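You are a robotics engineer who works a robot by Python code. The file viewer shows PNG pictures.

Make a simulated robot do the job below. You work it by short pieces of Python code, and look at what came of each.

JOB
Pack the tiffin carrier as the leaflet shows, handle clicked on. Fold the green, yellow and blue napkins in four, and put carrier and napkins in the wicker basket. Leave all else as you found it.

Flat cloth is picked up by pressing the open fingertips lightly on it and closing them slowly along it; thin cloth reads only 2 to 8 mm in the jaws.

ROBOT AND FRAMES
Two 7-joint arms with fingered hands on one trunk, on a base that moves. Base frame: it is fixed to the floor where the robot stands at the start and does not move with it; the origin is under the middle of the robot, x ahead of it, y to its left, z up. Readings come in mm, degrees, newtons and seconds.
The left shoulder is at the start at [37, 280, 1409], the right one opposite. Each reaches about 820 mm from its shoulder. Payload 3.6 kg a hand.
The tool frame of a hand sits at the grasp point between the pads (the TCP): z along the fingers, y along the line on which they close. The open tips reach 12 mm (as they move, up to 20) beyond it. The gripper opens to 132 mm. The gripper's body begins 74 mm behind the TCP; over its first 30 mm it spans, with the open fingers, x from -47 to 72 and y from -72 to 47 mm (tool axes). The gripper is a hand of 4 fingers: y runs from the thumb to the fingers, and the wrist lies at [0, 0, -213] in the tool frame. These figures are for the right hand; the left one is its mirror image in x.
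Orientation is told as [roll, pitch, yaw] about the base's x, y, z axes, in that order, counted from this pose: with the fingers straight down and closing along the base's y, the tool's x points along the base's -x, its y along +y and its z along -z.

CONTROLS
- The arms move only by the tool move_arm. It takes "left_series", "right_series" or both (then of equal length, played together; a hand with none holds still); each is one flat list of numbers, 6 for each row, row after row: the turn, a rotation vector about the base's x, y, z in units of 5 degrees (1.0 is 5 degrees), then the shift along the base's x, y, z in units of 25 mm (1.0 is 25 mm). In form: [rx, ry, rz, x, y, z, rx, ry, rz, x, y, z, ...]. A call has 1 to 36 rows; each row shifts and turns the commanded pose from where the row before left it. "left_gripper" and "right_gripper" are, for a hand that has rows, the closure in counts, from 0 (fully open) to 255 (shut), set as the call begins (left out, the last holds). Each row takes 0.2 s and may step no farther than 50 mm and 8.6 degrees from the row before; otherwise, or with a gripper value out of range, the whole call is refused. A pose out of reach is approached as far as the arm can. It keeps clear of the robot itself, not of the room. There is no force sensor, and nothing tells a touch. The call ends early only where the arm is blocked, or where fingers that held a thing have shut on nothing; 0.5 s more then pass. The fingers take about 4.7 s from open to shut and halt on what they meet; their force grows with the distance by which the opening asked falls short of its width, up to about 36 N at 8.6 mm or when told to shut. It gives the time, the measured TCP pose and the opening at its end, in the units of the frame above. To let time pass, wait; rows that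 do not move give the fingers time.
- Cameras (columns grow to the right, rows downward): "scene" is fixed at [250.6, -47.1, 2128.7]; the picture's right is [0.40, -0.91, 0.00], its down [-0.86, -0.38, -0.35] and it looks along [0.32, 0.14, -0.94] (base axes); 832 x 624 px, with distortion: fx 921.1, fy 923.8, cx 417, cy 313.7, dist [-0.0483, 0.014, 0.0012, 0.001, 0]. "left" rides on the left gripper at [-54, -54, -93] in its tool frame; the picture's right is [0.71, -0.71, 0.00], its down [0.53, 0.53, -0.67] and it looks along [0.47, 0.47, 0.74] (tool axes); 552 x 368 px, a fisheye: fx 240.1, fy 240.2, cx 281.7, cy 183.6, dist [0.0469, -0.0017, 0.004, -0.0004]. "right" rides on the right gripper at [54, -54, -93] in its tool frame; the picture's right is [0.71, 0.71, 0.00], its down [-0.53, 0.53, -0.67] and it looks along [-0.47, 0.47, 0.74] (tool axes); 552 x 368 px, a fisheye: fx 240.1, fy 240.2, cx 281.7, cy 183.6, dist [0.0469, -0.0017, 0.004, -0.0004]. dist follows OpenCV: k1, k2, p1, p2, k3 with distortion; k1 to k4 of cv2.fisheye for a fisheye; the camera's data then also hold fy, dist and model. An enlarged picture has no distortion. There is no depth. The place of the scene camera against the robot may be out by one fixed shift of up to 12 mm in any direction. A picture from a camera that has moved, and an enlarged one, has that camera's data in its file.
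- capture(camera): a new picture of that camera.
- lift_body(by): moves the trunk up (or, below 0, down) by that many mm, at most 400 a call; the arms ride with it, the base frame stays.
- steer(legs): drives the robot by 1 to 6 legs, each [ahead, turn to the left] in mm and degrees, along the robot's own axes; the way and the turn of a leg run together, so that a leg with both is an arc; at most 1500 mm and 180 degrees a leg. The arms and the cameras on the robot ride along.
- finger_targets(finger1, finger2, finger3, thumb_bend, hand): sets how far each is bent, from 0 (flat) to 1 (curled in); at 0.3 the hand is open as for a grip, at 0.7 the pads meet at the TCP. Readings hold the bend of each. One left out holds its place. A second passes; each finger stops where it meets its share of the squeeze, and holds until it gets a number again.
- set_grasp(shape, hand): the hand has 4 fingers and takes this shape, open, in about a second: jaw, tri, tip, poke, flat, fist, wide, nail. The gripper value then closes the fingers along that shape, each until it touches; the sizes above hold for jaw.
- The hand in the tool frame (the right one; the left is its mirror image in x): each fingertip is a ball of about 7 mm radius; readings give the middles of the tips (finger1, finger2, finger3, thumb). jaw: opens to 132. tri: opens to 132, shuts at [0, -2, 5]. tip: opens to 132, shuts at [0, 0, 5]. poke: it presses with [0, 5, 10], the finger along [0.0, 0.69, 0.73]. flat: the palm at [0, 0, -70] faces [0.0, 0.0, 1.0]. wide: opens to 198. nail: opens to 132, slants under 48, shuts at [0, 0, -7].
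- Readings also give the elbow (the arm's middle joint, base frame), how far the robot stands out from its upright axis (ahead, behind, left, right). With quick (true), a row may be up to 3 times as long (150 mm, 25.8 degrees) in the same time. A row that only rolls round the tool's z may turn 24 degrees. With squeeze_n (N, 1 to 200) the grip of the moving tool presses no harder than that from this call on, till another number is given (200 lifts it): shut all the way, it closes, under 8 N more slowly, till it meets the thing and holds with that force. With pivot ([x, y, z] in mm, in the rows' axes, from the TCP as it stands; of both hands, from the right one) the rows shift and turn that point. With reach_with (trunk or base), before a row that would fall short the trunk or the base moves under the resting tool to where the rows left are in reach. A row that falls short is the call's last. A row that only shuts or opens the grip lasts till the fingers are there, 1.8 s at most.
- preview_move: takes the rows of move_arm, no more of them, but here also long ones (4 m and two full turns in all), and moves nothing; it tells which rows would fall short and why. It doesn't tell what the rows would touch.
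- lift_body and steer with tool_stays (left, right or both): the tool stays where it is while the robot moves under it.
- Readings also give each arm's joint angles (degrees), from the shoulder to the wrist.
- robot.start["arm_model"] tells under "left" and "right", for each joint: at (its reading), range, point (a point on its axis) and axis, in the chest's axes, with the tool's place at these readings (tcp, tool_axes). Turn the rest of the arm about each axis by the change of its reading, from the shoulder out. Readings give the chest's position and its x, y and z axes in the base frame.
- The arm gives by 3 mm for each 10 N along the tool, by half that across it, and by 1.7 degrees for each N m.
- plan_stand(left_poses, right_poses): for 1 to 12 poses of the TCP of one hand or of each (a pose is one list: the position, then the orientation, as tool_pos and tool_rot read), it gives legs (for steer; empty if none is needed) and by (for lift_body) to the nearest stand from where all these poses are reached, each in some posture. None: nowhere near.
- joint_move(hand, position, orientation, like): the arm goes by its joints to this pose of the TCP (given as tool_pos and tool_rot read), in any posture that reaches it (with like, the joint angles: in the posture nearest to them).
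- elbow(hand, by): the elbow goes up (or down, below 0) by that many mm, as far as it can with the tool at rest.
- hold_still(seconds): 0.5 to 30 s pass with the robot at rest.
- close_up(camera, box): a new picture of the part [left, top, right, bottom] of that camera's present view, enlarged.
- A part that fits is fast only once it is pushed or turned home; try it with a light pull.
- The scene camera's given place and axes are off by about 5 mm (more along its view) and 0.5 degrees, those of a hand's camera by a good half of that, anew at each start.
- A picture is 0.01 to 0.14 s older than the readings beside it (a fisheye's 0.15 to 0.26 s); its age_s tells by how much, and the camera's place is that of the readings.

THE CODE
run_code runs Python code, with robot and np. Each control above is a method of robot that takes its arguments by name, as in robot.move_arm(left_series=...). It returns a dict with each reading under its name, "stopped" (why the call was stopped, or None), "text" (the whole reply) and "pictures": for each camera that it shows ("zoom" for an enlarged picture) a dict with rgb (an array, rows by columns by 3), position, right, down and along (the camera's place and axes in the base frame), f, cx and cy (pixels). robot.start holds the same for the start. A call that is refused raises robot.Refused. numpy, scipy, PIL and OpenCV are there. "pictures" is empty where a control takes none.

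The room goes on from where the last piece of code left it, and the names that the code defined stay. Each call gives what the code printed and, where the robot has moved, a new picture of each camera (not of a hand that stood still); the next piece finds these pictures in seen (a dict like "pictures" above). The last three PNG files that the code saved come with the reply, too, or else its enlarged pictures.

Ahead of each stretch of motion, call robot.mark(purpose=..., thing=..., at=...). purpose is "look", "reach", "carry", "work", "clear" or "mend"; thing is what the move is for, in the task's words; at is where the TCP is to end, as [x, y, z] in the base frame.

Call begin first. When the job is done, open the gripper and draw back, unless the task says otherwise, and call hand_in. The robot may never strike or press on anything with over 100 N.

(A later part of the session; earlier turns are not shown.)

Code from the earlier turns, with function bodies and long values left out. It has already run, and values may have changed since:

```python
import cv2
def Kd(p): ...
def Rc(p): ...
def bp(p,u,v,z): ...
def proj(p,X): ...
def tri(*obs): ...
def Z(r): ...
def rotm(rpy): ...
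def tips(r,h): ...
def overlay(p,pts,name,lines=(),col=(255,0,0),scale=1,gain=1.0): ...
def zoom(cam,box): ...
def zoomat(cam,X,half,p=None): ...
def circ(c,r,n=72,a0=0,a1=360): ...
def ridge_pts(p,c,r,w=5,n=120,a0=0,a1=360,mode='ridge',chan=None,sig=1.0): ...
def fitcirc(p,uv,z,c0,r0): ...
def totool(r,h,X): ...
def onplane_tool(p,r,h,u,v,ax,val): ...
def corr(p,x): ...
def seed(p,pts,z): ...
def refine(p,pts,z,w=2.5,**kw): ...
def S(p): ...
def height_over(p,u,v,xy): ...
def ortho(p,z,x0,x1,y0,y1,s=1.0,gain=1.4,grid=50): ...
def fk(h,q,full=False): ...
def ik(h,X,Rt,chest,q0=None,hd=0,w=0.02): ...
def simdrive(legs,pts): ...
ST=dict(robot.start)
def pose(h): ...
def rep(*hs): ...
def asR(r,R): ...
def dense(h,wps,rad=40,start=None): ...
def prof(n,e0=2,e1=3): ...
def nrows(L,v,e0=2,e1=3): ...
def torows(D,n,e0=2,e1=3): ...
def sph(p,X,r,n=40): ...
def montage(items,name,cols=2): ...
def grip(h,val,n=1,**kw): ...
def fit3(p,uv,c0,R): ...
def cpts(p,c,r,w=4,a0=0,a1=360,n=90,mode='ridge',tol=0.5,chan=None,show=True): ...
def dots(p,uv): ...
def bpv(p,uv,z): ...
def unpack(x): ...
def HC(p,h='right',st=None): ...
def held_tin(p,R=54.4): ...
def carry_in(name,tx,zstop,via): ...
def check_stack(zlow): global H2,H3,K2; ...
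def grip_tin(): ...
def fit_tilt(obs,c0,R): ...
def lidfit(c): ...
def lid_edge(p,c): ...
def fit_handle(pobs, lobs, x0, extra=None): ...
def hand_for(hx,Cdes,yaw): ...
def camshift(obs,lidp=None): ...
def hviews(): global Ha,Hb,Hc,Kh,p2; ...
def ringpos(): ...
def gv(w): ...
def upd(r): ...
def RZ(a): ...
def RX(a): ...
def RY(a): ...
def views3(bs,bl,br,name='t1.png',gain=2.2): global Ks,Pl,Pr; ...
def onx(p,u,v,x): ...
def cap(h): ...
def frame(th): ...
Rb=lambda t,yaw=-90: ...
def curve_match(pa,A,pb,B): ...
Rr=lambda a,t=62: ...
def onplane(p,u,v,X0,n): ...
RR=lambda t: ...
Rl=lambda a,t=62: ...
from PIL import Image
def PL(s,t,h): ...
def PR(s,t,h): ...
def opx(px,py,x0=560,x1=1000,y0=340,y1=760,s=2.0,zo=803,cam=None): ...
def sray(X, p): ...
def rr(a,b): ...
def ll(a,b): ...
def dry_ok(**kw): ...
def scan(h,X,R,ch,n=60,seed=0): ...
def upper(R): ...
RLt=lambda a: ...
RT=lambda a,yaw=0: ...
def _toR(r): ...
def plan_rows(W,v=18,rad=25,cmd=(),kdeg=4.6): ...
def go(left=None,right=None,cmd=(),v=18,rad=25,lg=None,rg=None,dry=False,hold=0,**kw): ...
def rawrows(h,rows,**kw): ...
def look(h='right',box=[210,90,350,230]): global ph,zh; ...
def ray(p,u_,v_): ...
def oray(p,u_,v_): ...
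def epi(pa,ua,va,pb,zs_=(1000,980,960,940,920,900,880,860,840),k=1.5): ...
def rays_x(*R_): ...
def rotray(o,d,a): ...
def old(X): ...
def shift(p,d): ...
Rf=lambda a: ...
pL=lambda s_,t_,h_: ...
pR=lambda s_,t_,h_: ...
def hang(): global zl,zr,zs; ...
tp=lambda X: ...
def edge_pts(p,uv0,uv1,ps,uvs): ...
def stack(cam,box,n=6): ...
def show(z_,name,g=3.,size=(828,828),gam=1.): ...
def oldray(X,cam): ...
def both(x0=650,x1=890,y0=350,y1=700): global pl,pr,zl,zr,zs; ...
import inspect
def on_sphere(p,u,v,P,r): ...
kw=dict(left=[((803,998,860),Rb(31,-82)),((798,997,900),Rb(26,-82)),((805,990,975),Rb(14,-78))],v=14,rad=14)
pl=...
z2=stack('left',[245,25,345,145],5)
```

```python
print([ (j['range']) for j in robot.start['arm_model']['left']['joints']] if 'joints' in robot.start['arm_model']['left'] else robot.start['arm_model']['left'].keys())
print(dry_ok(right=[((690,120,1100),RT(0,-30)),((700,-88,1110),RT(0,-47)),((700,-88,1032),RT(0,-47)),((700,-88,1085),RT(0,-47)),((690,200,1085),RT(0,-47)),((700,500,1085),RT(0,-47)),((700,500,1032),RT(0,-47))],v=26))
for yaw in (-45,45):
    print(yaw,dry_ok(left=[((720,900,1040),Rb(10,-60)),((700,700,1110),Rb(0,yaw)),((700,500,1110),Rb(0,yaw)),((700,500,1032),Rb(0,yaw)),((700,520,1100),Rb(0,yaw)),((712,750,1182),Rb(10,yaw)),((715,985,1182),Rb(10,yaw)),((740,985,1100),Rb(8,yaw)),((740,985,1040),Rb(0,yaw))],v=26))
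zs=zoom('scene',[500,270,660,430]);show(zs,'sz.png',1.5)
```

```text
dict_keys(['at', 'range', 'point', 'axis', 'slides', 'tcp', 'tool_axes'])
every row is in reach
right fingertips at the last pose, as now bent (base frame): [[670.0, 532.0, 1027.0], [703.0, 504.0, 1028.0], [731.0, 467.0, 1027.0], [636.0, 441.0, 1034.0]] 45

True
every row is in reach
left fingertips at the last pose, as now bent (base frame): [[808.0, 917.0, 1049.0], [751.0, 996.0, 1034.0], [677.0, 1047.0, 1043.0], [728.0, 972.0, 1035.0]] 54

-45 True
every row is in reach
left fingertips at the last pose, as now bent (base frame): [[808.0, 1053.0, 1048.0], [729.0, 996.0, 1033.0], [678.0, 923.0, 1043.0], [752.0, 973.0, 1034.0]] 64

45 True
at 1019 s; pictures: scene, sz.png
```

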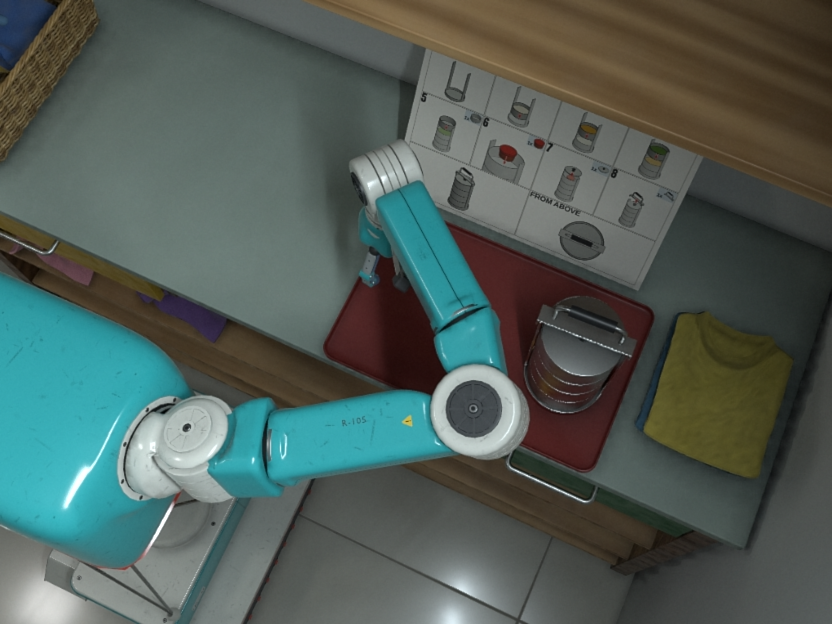

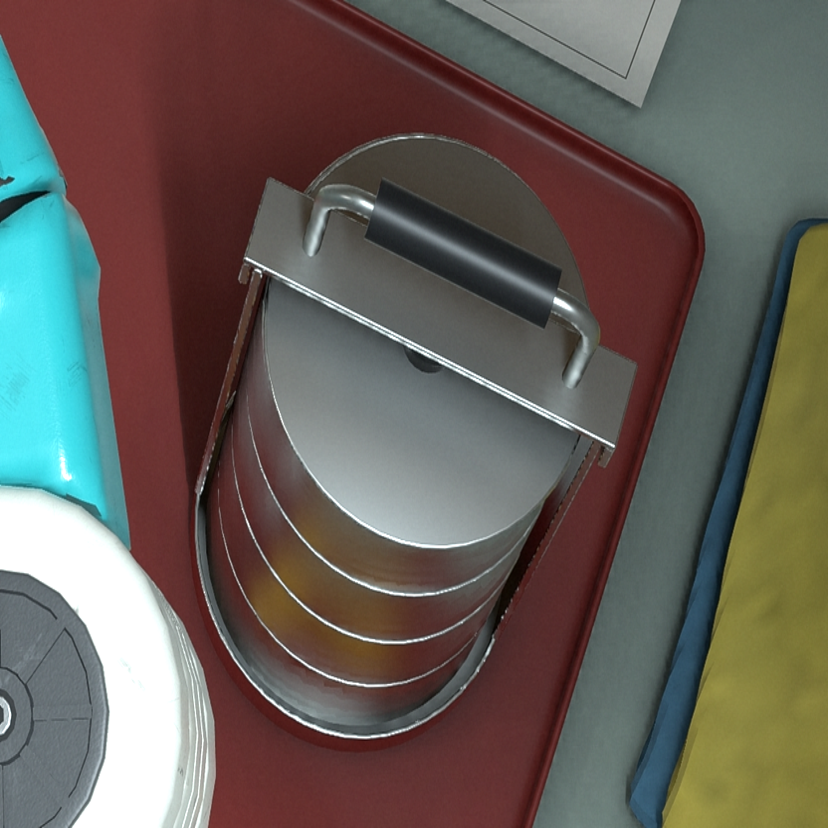

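```python
k=828/zs['rgb'].shape[1];S=shift(zs,[2,3,0])
e1=bp(S,373/k,210/k,1055);e2=bp(S,552/k,297/k,1055);print(e1.round(1),e2.round(1),((e1+e2)/2).round(1),np.degrees(np.arctan2(*(e1-e2)[[1,0]])),np.linalg.norm(e1-e2))
for uv in [(268,178),(245,258),(615,448),(636,365)]: print('plate',bp(S,uv[0]/k,uv[1]/k,1012).round(1))
c=(e1+e2)/2
kw=dict(right=[((700,125,1095),RT(0,-28)),((c[0],c[1],1105),RT(0,-47))],left=[((745,950,1040),Rb(8,-62)),((690,820,1085),Rb(0,-45))],v=22,rad=50,rg=165,lg=165)
if dry_ok(**{k_:v for k_,v in kw.items()}):
    robot.mark(purpose='reach',thing='tiffin carrier',at=[float(c[0]),float(c[1]),1105])
    upd(robot.set_grasp(shape='jaw',hand='right'));upd(robot.set_grasp(shape='jaw',hand='left'))
    go(**kw);rep()
    print(tips(ST,'right').round(1))
    pr=cap('right');Image.fromarray(np.clip(pr['rgb']*1.8,0,255).astype('uint8')).resize((1104,736)).save('h.png')
    z2=stack('right',[150,20,390,260],2);show(z2,'rz.png',2.0)
```

```text
[ 679.7  -62.1 1055. ] [ 675.2 -123.9 1055. ] [ 677.5  -93.  1055. ] 85.84657973059487 61.87124223922843
plate [ 693.3  -27.1 1012. ]
plate [ 664.1  -30.3 1012. ]
plate [ 652.  -162.8 1012. ]
plate [ 681.2 -159.8 1012. ]
every row is in reach
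left fingertips at the last pose, as now bent (base frame): [[758.0, 752.0, 1093.0], [701.0, 831.0, 1079.0], [628.0, 882.0, 1088.0], [678.0, 808.0, 1079.0]]
right fingertips at the last pose, as now bent (base frame): [[647.0, -61.0, 1100.0], [681.0, -89.0, 1101.0], [708.0, -126.0, 1100.0], [614.0, -152.0, 1107.0]] 18

left [690.1, 819.8, 1084.6] [0.1, 0.4, -45.0] w 45.6 jaw q [114.4, 80.9, -84.7, 113.2, -60.7, 94.7, -79.1] elb [508.0, 1042.1, 1263.1]
right [677.9, -93.2, 1104.8] [0.0, -0.1, -46.6] w 47.0 jaw q [85.4, 102.1, -63.4, 73.1, 101.5, -110.9, -49.4] elb [413.8, -35.9, 1211.0]
t 1024.8 base [304.6, 533.3, -0.1] chest [314.6, 532.9, 1097.6]
[[ 657.6  -71.1 1098.3]
 [ 700.3  -72.7 1100.3]
 [ 698.4 -115.8 1100.6]
 [ 656.  -114.  1100.2]]
at 1025 s; pictures: scene, right, left, h.png, rz.png
```

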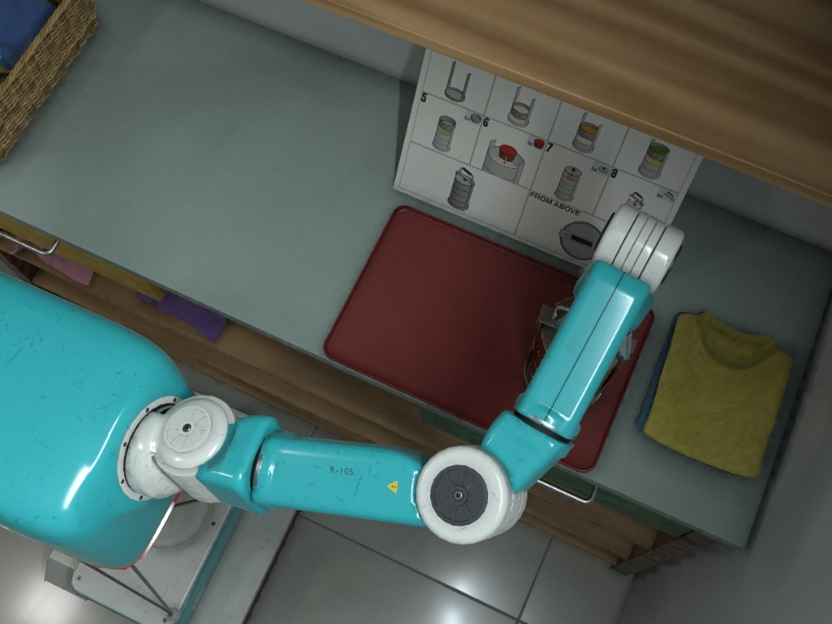

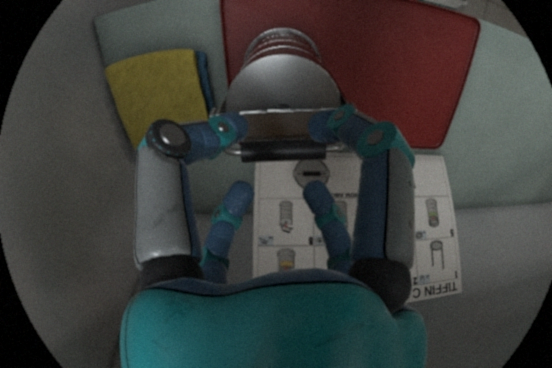

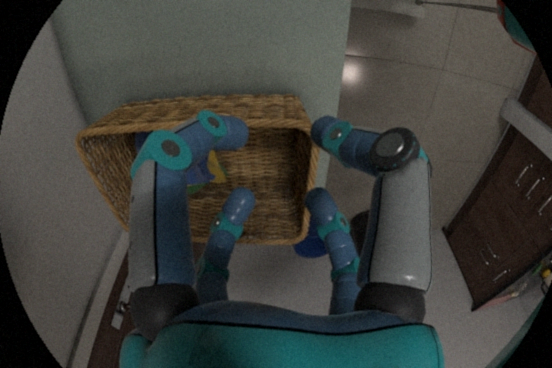

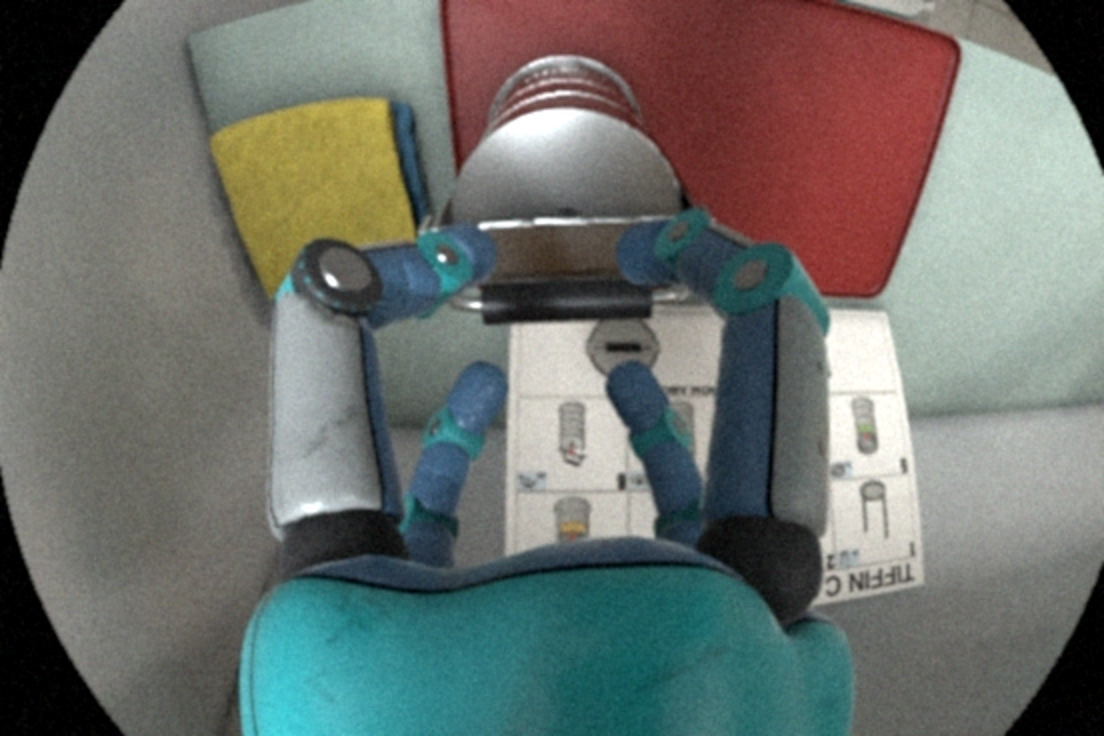

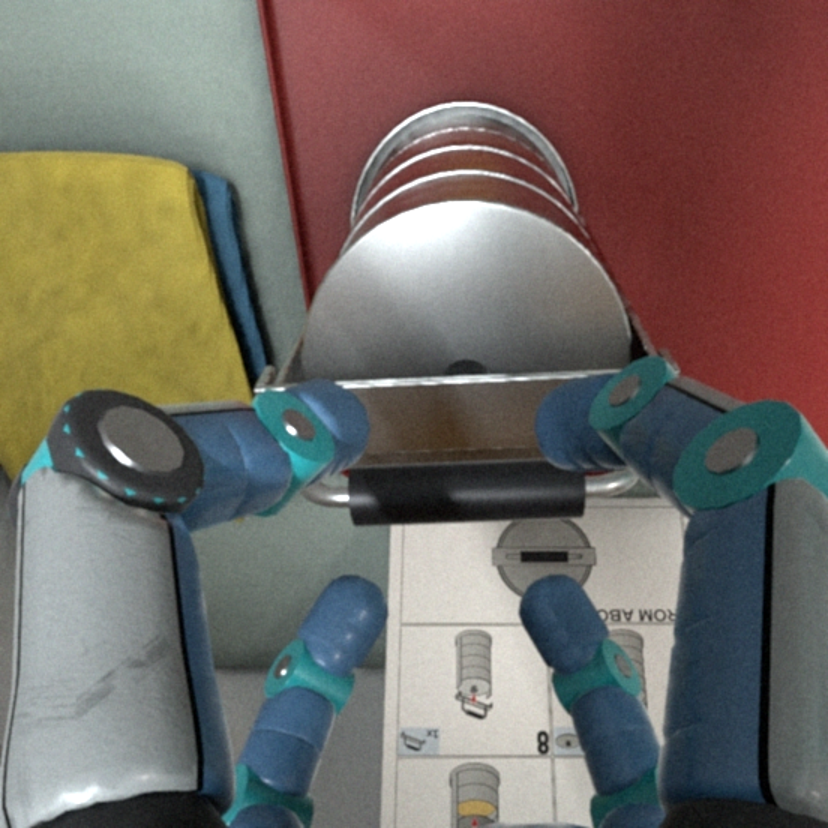

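```python
a=tri((z2,350/1.5,497/1.5),(S,552/k,297/k));b=tri((z2,583/1.5,490/1.5),(S,373/k,210/k));print(a,b)
print('plate front corners',tri((z2,256/1.5,390/1.5),(S,615/k,448/k)),tri((z2,678/1.5,370/1.5),(S,245/k,258/k)))
for z in (1050,1060,1070,1080):
    p=bp(z2,350/1.5,497/1.5,z);q=bp(z2,583/1.5,490/1.5,z);print(z,((p+q)/2).round(1),np.linalg.norm(p-q).round(1),'| scene',bp(S,463/k,253/k,z).round(1),np.linalg.norm(bp(S,373/k,210/k,z)-bp(S,552/k,297/k,z)).round(1))
print(np.round(z2['position'],1))
```

```text
(array([ 655.9, -114.7, 1111.3]), [5.7, 5.7]) (array([ 669. ,  -65.3, 1090.6]), [4.9, 4.9])
plate front corners (array([ 662.9, -154.8, 1027.5]), [16.9, 16.9]) (array([ 667.9,  -32.6, 1027.1]), [9.0, 9.0])
1050 [ 700.5  -92.  1050. ] 63.1 | scene [ 679.7  -93.5 1050. ] 62.2
1060 [ 693.7  -91.9 1060. ] 58.9 | scene [ 675.7  -93.  1060. ] 61.6
1070 [ 686.9  -91.8 1070. ] 54.6 | scene [ 671.8  -92.5 1070. ] 61.0
1080 [ 680.1  -91.7 1080. ] 50.3 | scene [ 667.8  -92.1 1080. ] 60.4
[ 600.2  -90.5 1197.6]
at 1025 s; pictures: none, as the robot has not moved
```

```python
zs2=zoom('scene',[440,220,760,500])
a=ortho(shift(zs2,[2,3,0]),812,540,920,-330,100,1.8,gain=1.8,grid=50);b=ortho(pr,812,540,920,-330,100,1.8,gain=2.0,grid=50)
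Image.fromarray(np.hstack([np.array(a),np.array(b)])).save('o.png')
# lid circle fit in the right camera at several heights
pts=[(303,365),(312,310),(340,255),(400,211),(465,201),(530,213),(590,255),(620,305),(633,355)]
def circ(P):
    A=np.c_[2*P[:,:2],np.ones(len(P))];s=np.linalg.lstsq(A,(P[:,:2]**2).sum(1),rcond=None)[0];return s[:2],np.sqrt(s[2]+s[0]**2+s[1]**2)
for z in (980,990,1000,1010):
    P=np.array([bp(z2,u/1.5,v/1.5,z) for u,v in pts]);c_,r_=circ(P)
    P2=np.array([bp(S,u/k,v/k,z) for u,v in [(263,330),(285,420),(340,505),(440,547),(520,525),(575,450),(420,134),(340,160),(500,158)]]);c2,r2=circ(P2)
    print(z,c_.round(1),round(2*r_,1),'| scene',c2.round(1),round(2*r2,1))
pts=[(352,215),(362,175),(400,125),(465,102),(530,125),(568,175),(577,210)]
for z in (805,815,825):
    P=np.array([bp(z2,u/1.5,v/1.5,z) for u,v in pts]);c_,r_=circ(P)
    P2=np.array([bp(S,u/k,v/k,z) for u,v in [(196,520),(203,590),(250,680),(350,735),(440,712),(490,640)]]);c2,r2=circ(P2)
    print(z,c_.round(1),round(2*r_,1),'| scene',c2.round(1),round(2*r2,1))
```

```text
980 [701.9 -91.5] 114.0 | scene [ 678.3 -100.7] 134.3
990 [697.2 -91.5] 108.8 | scene [ 674.6 -100.2] 133.2
1000 [692.6 -91.4] 103.5 | scene [670.9 -99.7] 132.0
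1010 [687.9 -91.4] 98.3 | scene [667.2 -99.2] 130.8
805 [700.8 -91.5] 123.8 | scene [ 638.4 -110.1] 117.1
815 [698.3 -91.5] 120.6 | scene [ 635.5 -109.6] 116.2
825 [695.7 -91.5] 117.5 | scene [ 632.6 -109.1] 115.3
at 1025 s; pictures: o.png
```

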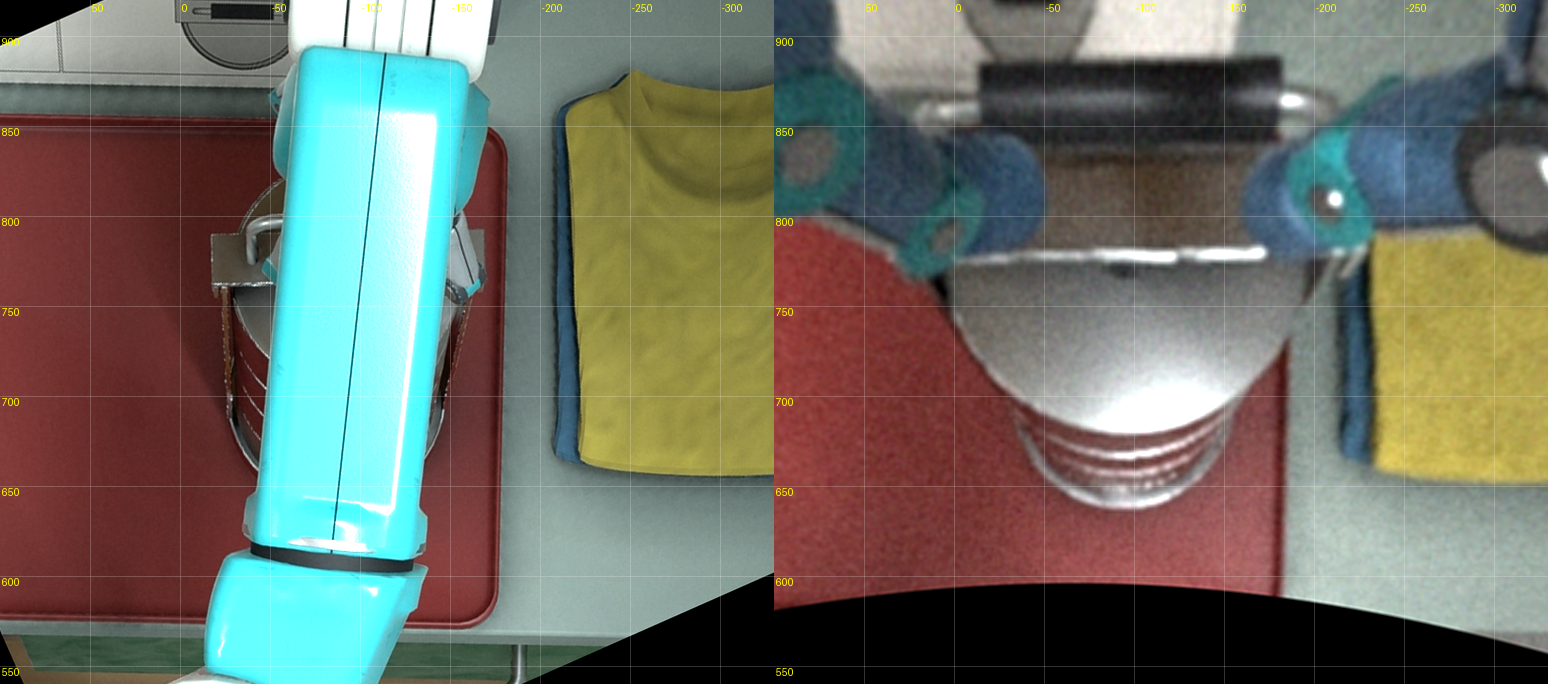

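```python
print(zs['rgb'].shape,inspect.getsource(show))
T=tips(ST,'right')
obs=[(577,428),(555,608),(353,609),(328,421)]
C=np.array([bp(z2,u/1.5,v/1.5,T[i][2]) for i,(u,v) in enumerate(obs)]);print(C.round(1),(C-T).round(1),(C-T).mean(0).round(1))
p=bp(z2,350/1.5,497/1.5,1053);q=bp(z2,583/1.5,490/1.5,1053);print(p.round(1),q.round(1),np.degrees(np.arctan2(*(q-p)[[1,0]])))
print('plate front edge',bp(z2,300/1.5,386/1.5,1012).round(1),bp(z2,600/1.5,374/1.5,1012).round(1),'back edge',bp(z2,466/1.5,463/1.5,1012).round(1))
```

```text
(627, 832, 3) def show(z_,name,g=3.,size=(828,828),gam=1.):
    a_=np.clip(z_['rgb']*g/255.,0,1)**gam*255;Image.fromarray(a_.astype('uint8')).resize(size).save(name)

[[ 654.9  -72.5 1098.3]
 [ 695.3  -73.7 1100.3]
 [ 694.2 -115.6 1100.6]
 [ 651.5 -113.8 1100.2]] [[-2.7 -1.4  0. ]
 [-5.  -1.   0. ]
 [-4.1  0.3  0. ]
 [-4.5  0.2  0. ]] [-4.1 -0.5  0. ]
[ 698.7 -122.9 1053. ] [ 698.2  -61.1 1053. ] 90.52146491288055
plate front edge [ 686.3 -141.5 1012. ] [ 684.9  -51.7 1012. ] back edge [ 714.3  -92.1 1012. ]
at 1025 s; pictures: none, as the robot has not moved
```

```python
kw=dict(right=[((701,-91.5,1092),RT(0,-45)),((701,-91.5,1066),RT(0,-45))],v=10,rad=8)
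if dry_ok(**kw):
    robot.mark(purpose='reach',thing='tiffin carrier',at=[701,-91.5,1032])
    go(**kw);T=tips(ST,'right')
    z2=stack('right',[190,70,370,250],2);show(z2,'rz.png',2.0)
    print(T.round(1))
```

```text
every row is in reach
right fingertips at the last pose, as now bent (base frame): [[679.0, -70.0, 1060.0], [722.0, -70.0, 1061.0], [722.0, -112.0, 1061.0], [679.0, -112.0, 1061.0]] 8

[[ 679.8  -70.  1060. ]
 [ 722.6  -70.6 1061.8]
 [ 721.6 -113.8 1062.1]
 [ 679.2 -112.9 1061.9]]
at 1027 s; pictures: scene, right, rz.png
```

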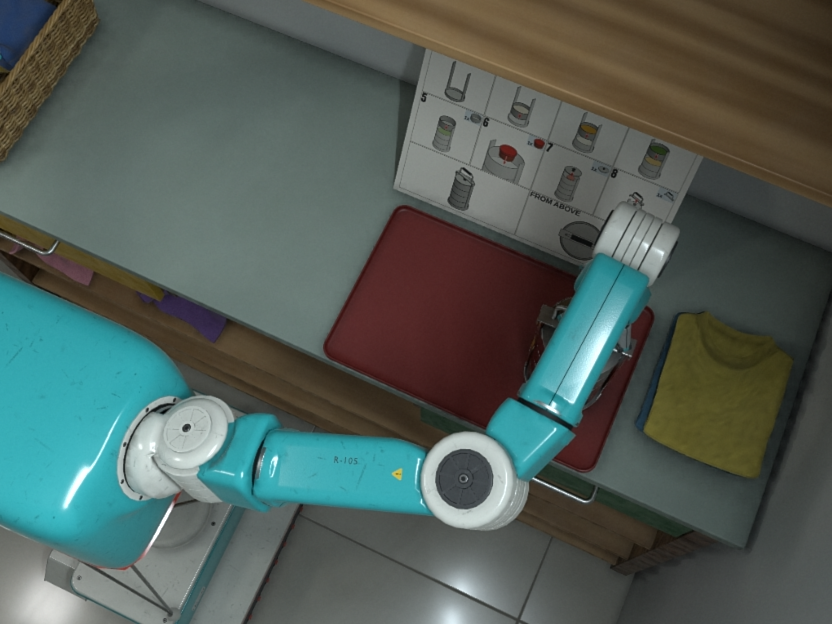

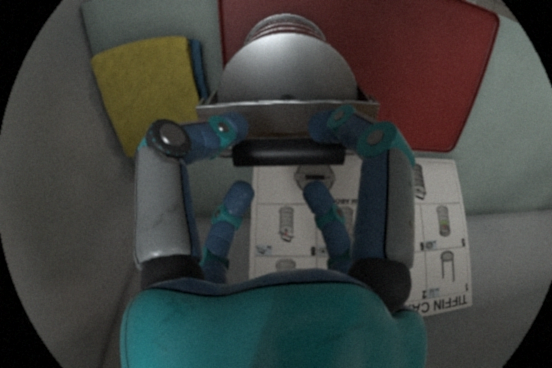

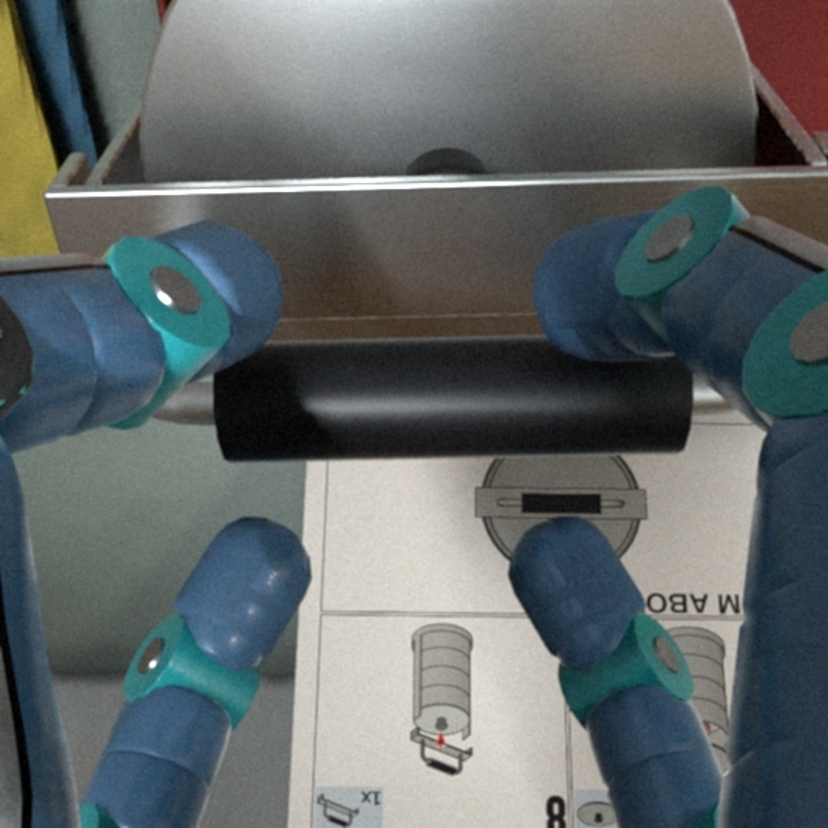

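```python
o1=np.array([600.2,-90.5,1197.6]);m1=(p+q)/2
for z in (1046,1050,1053,1056,1060):
    a=bp(z2,216/1.5,402/1.5,z);b=bp(z2,690/1.5,396/1.5,z);m=o1+(m1-o1)*(z-o1[2])/(m1[2]-o1[2])
    print(z,((a+b)/2).round(1),np.linalg.norm(a-b).round(1),'earlier',m.round(1),(np.linalg.norm(p-q)*(z-o1[2])/(1053-o1[2])).round(1))
obs=[(600,288),(563,568),(258,570),(215,288)]
C=np.array([bp(z2,u/1.5,v/1.5,T[i][2]) for i,(u,v) in enumerate(obs)]);print(C.round(1),C.mean(0).round(1),(C-T).mean(0).round(1))
```

```text
1046 [ 700.6  -87.  1046. ] 65.4 earlier [ 703.2  -92.1 1046. ] 64.8
1050 [ 697.9  -87.1 1050. ] 63.1 earlier [ 700.5  -92.  1050. ] 63.1
1053 [ 695.8  -87.2 1053. ] 61.4 earlier [ 698.5  -92.  1053. ] 61.9
1056 [ 693.8  -87.3 1056. ] 59.6 earlier [ 696.4  -92.  1056. ] 60.6
1060 [ 691.1  -87.4 1060. ] 57.3 earlier [ 693.7  -91.9 1060. ] 58.9
[[ 676.3  -71.3 1060. ]
 [ 717.8  -71.8 1061.8]
 [ 717.7 -113.8 1062.1]
 [ 675.2 -113.6 1061.9]] [ 696.8  -92.6 1061.5] [-4.  -0.8  0. ]
at 1027 s; pictures: none, as the robot has not moved
```

```python
kw=dict(right=[((701,-87,1058),RT(0,-45)),((701,-87,1031),RT(0,-45))],v=8,rad=4)
if dry_ok(**kw):
    go(**kw);rep('right')
    z1=stack('right',[190,70,370,250],2);show(z1,'rz1.png',2.0)
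    grip('right',255,squeeze_n=40);rep('right');print(tips(ST,'right').round(1))
    z2=stack('right',[190,70,370,250],2);show(z2,'rz.png',2.0)
```

```text
every row is in reach
right fingertips at the last pose, as now bent (base frame): [[680.0, -65.0, 1025.0], [722.0, -65.0, 1026.0], [722.0, -108.0, 1026.0], [680.0, -108.0, 1026.0]] 7

right [701.0, -86.8, 1031.1] [-0.1, 0.1, -44.8] w 47.0 jaw q [80.9, 101.4, -71.8, 77.6, 104.6, -97.7, -49.2] elb [419.1, -38.9, 1200.9]
t 1028.2 base [304.6, 533.3, -0.1] chest [314.5, 533.1, 1097.5]
right [701.1, -86.8, 1031.2] [-0.1, 0.1, -44.8] w 0.0 jaw q [80.9, 101.4, -71.8, 77.6, 104.6, -97.7, -49.2] elb [419.1, -38.9, 1200.9]
t 1030.5 base [304.6, 533.3, -0.1] chest [314.5, 533.1, 1097.5]
[[ 695.8  -82.6 1024.1]
 [ 705.5  -82.3 1024.1]
 [ 706.2  -91.6 1024.8]
 [ 696.3  -92.9 1025. ]]
at 1031 s; pictures: scene, right, rz1.png, rz.png
```

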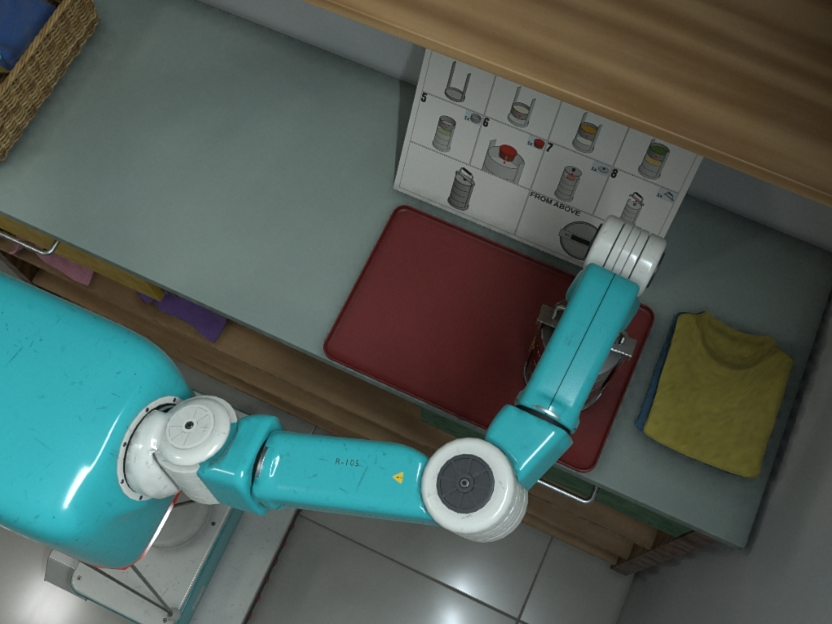

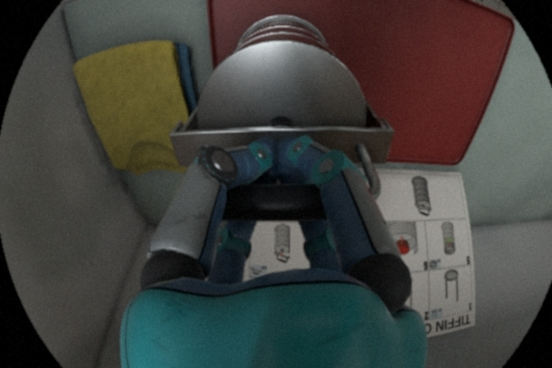

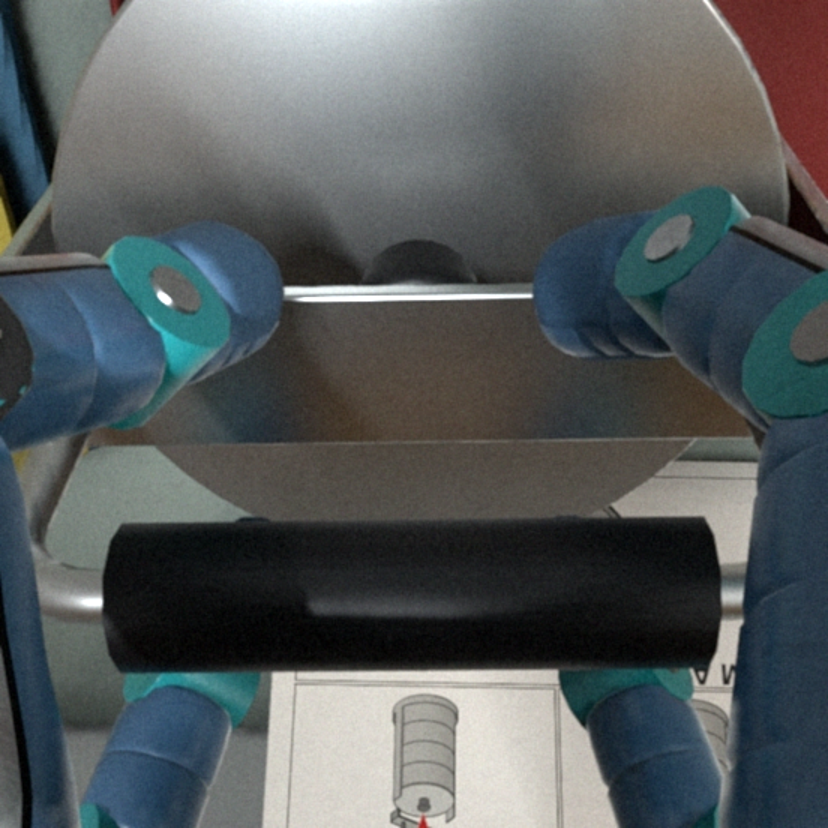

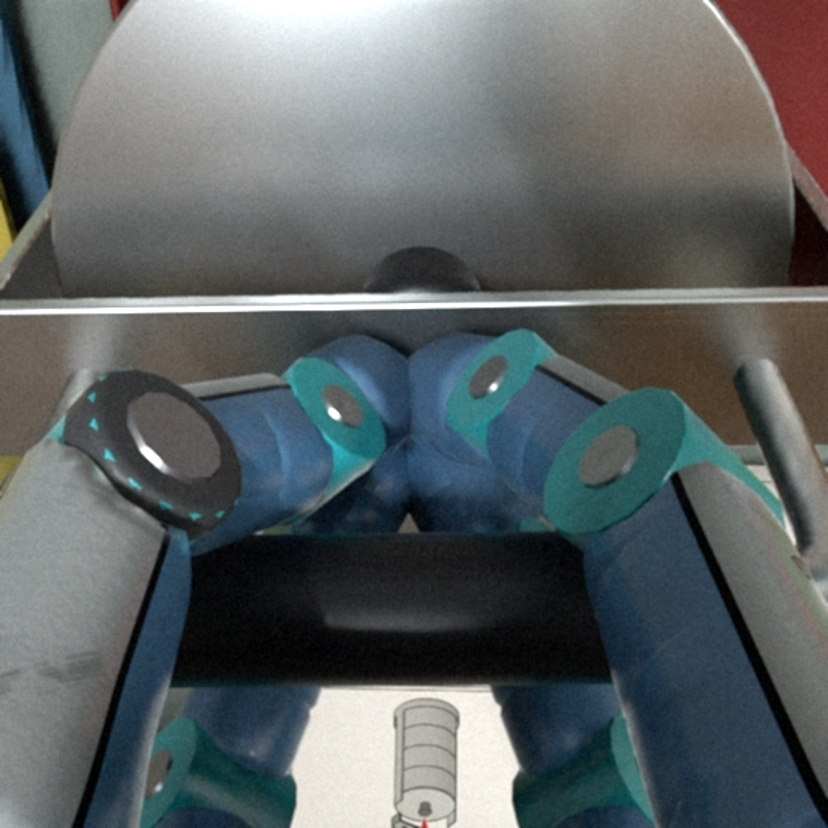

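```python
kw=dict(right=[((701,-87,1084),RT(0,-45))],v=9)
kw2=dict(right=[((695,-40,1088),RT(0,-45)),((690,250,1088),RT(0,-45)),((700,500,1084),RT(0,-45)),((700,545,1062),RT(0,-45))],v=24,rad=40)
if dry_ok(**kw):
    robot.mark(purpose='carry',thing='tiffin carrier',at=[700,545,1032])
    r=go(**kw);rep('right');print(tips(ST,'right').round(1))
    z1=stack('right',[130,0,430,300],2);show(z1,'rz1.png',2.0)
    zs=zoom('scene',[480,260,680,460]);show(zs,'sz.png',1.5)
```

```text
every row is in reach
right fingertips at the last pose, as now bent (base frame): [[696.0, -82.0, 1076.0], [706.0, -82.0, 1076.0], [706.0, -92.0, 1076.0], [695.0, -92.0, 1077.0]] 8

right [701.3, -86.8, 1082.8] [0.3, 0.0, -44.8] w 0.0 jaw q [86.2, 99.4, -67.7, 72.3, 102.1, -106.9, -50.2] elb [429.0, -34.0, 1208.0]
t 1033.4 base [304.6, 533.3, -0.1] chest [315.2, 532.2, 1097.3]
[[ 697.6  -82.9 1073.8]
 [ 705.8  -81.9 1073.5]
 [ 704.4  -89.2 1078. ]
 [ 697.2  -89.6 1077.5]]
at 1034 s; pictures: scene, right, rz1.png, sz.png
```

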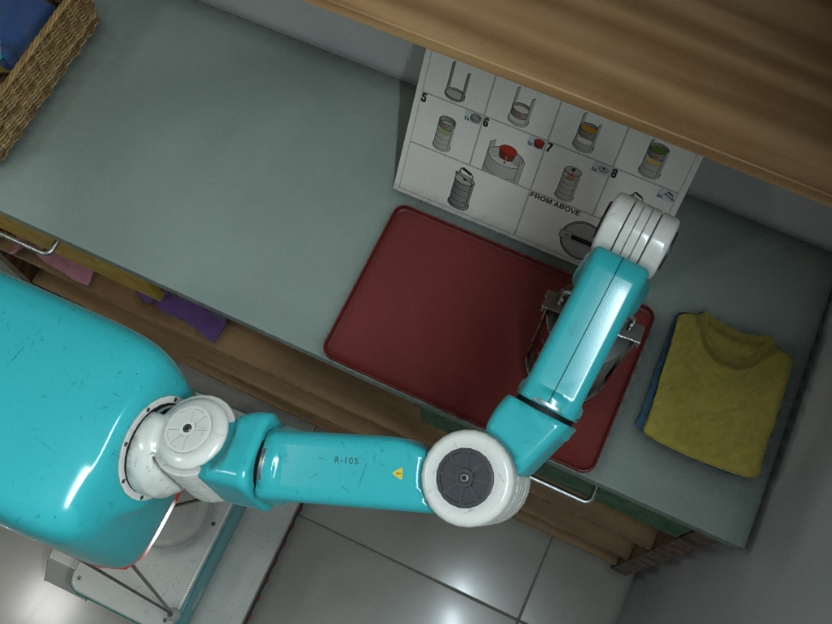

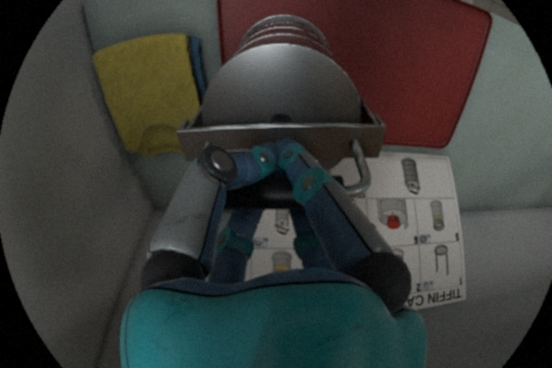

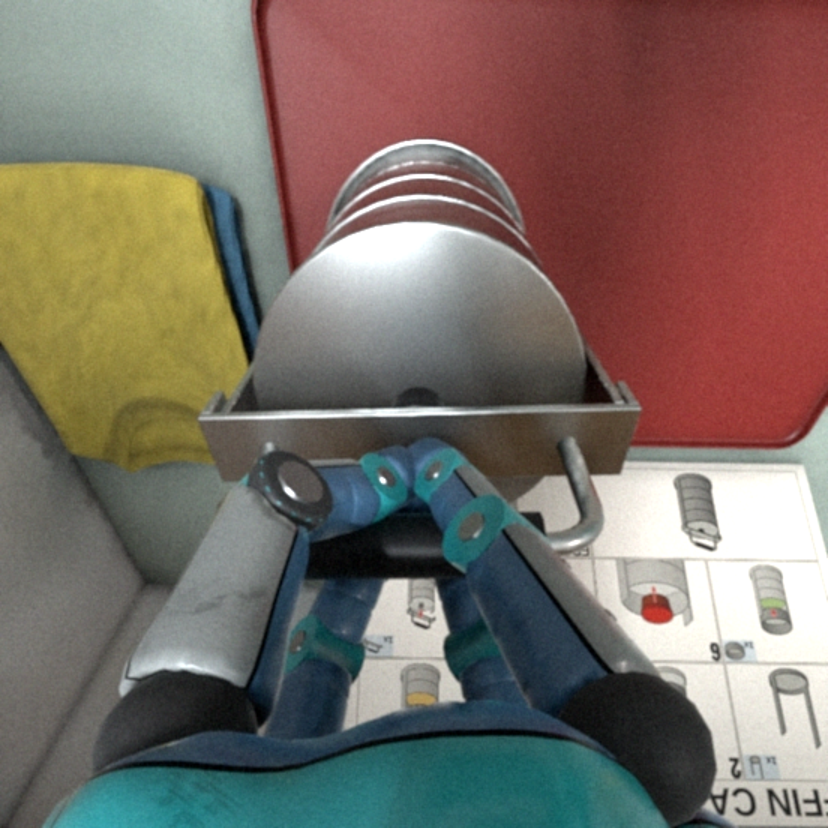

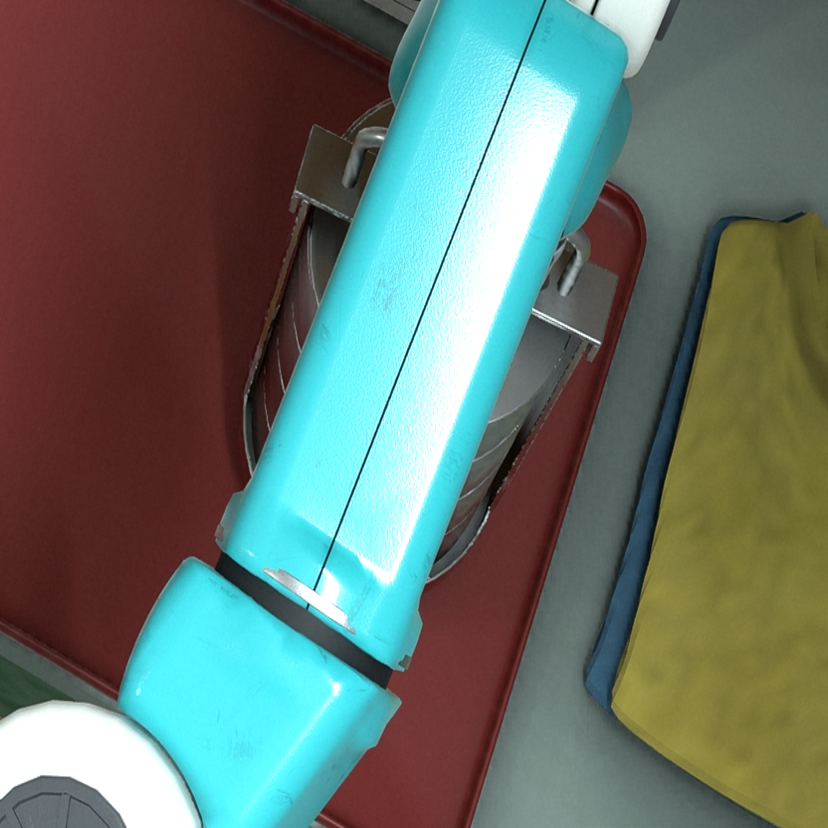

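```python
T0=np.array(ST['right_fingertips']);print(ST['right_bend'])
upd(robot.hold_still(seconds=1.0));print((np.array(ST['right_fingertips'])-T0).round(1),ST['right_bend'])
z2=stack('right',[130,0,430,300],2)
g=lambda z:cv2.cvtColor(np.clip(z['rgb'],0,255).astype('float32'),cv2.COLOR_RGB2GRAY)
s,_r=cv2.phaseCorrelate(g(z1)[140:300,130:420],g(z2)[140:300,130:420]);print('carrier shift px',s)
if max(abs(s[0]),abs(s[1]))<1.0 and dry_ok(**kw2):
    r=go(**kw2);rep('right');print(tips(ST,'right').round(1),ST['right_bend'],r['stopped'])
    z2=stack('right',[130,0,430,300],2);show(z2,'rz.png',2.0)
```

```text
[0.68, 0.67, 0.71, 0.71]
[[ 0.   0.   0. ]
 [ 0.5 -0.9 -0.6]
 [ 0.3 -0.4  1.6]
 [ 0.   0.   0. ]] [0.68, 0.68, 0.71, 0.71]
carrier shift px (0.09395341207110164, 0.37325243930152396)
every row is in reach
right fingertips at the last pose, as now bent (base frame): [[696.0, 548.0, 1053.0], [703.0, 548.0, 1053.0], [702.0, 541.0, 1056.0], [696.0, 541.0, 1057.0]] 29

right [699.5, 544.1, 1061.9] [0.1, 0.2, -45.4] w 0.0 jaw q [112.8, 29.1, -72.0, 87.9, 112.1, -94.4, 39.8] elb [643.0, 261.1, 1243.0]
t 1042.3 base [304.6, 533.3, -0.1] chest [315.5, 533.1, 1096.9]
[[ 696.7  547.3 1053. ]
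 [ 703.   548.7 1053.2]
 [ 702.9  540.9 1055.9]
 [ 695.4  541.3 1056.6]] [0.68, 0.68, 0.71, 0.7] None
at 1042 s; pictures: scene, right, rz.png
```

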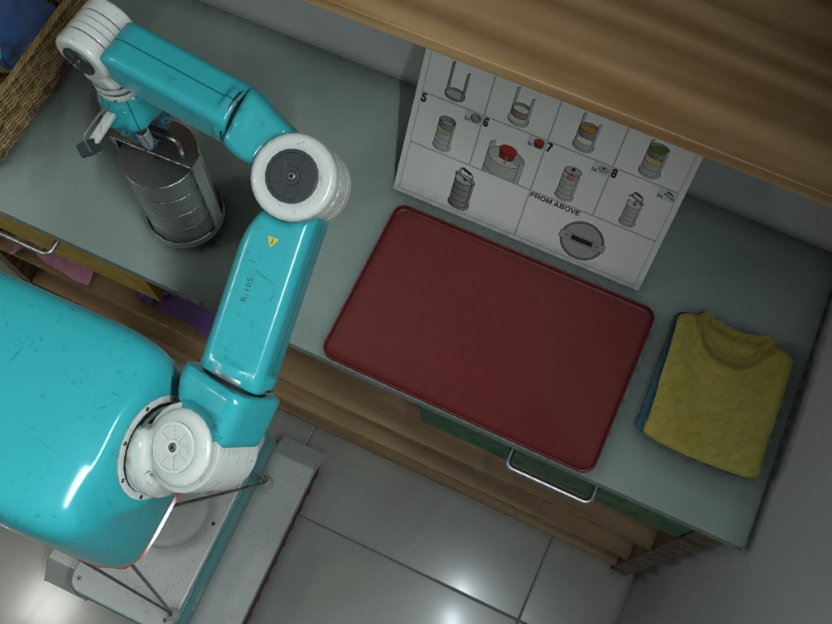

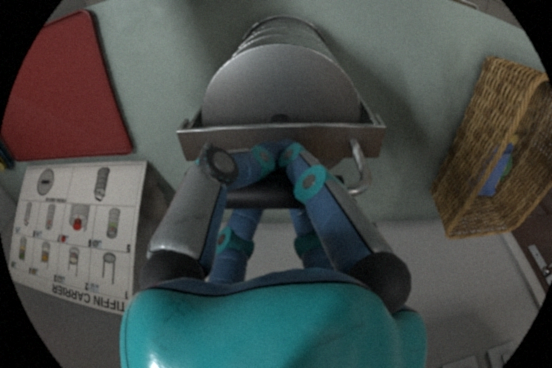

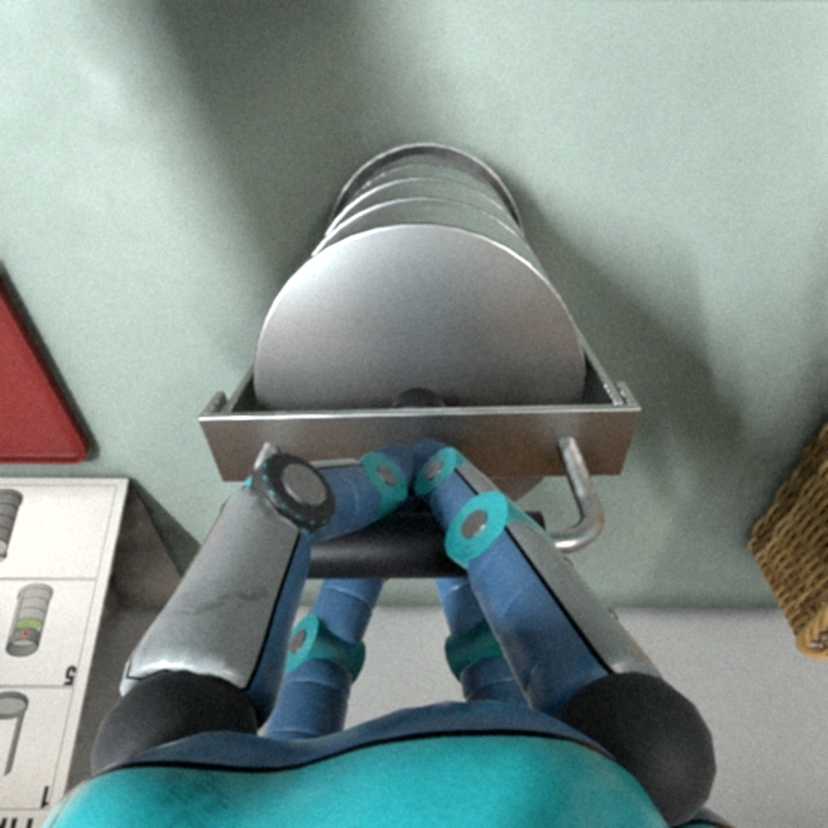

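```python
kw=dict(right=[((700,545,1031),RT(0,-45))],v=5)
if dry_ok(**kw):
    r=go(**kw);rep('right');print(r['stopped'])
    z1=stack('right',[130,0,430,300],2);show(z1,'rz1.png',2.0)
    if not r['stopped']:
        robot.mark(purpose='clear',thing='tiffin carrier',at=[700,545,1031])
        grip('right',165);rep('right');print(tips(ST,'right').round(1))
        z2=stack('right',[190,70,370,250],2);show(z2,'rz.png',2.0)
```

```text
every row is in reach
right fingertips at the last pose, as now bent (base frame): [[697.0, 548.0, 1022.0], [704.0, 549.0, 1022.0], [704.0, 542.0, 1025.0], [697.0, 542.0, 1026.0]] 9

right [699.7, 546.0, 1037.8] [0.0, -0.2, -44.9] w 0.0 jaw q [110.6, 28.4, -73.2, 89.7, 109.7, -92.5, 40.4] elb [648.1, 262.0, 1230.0]
t 1045.2 base [304.6, 533.3, -0.1] chest [314.4, 533.3, 1096.9]
None
right [700.1, 544.9, 1031.1] [-0.2, -0.2, -44.9] w 45.4 jaw q [110.1, 28.3, -73.6, 90.1, 109.3, -92.1, 40.6] elb [649.1, 260.8, 1226.9]
t 1047.2 base [304.6, 533.3, -0.1] chest [314.5, 532.9, 1096.8]
[[ 679.5  566.4 1026.3]
 [ 720.9  565.7 1025.2]
 [ 721.5  523.1 1025.5]
 [ 678.7  523.8 1025.7]]
at 1047 s; pictures: scene, right, rz1.png, rz.png
```

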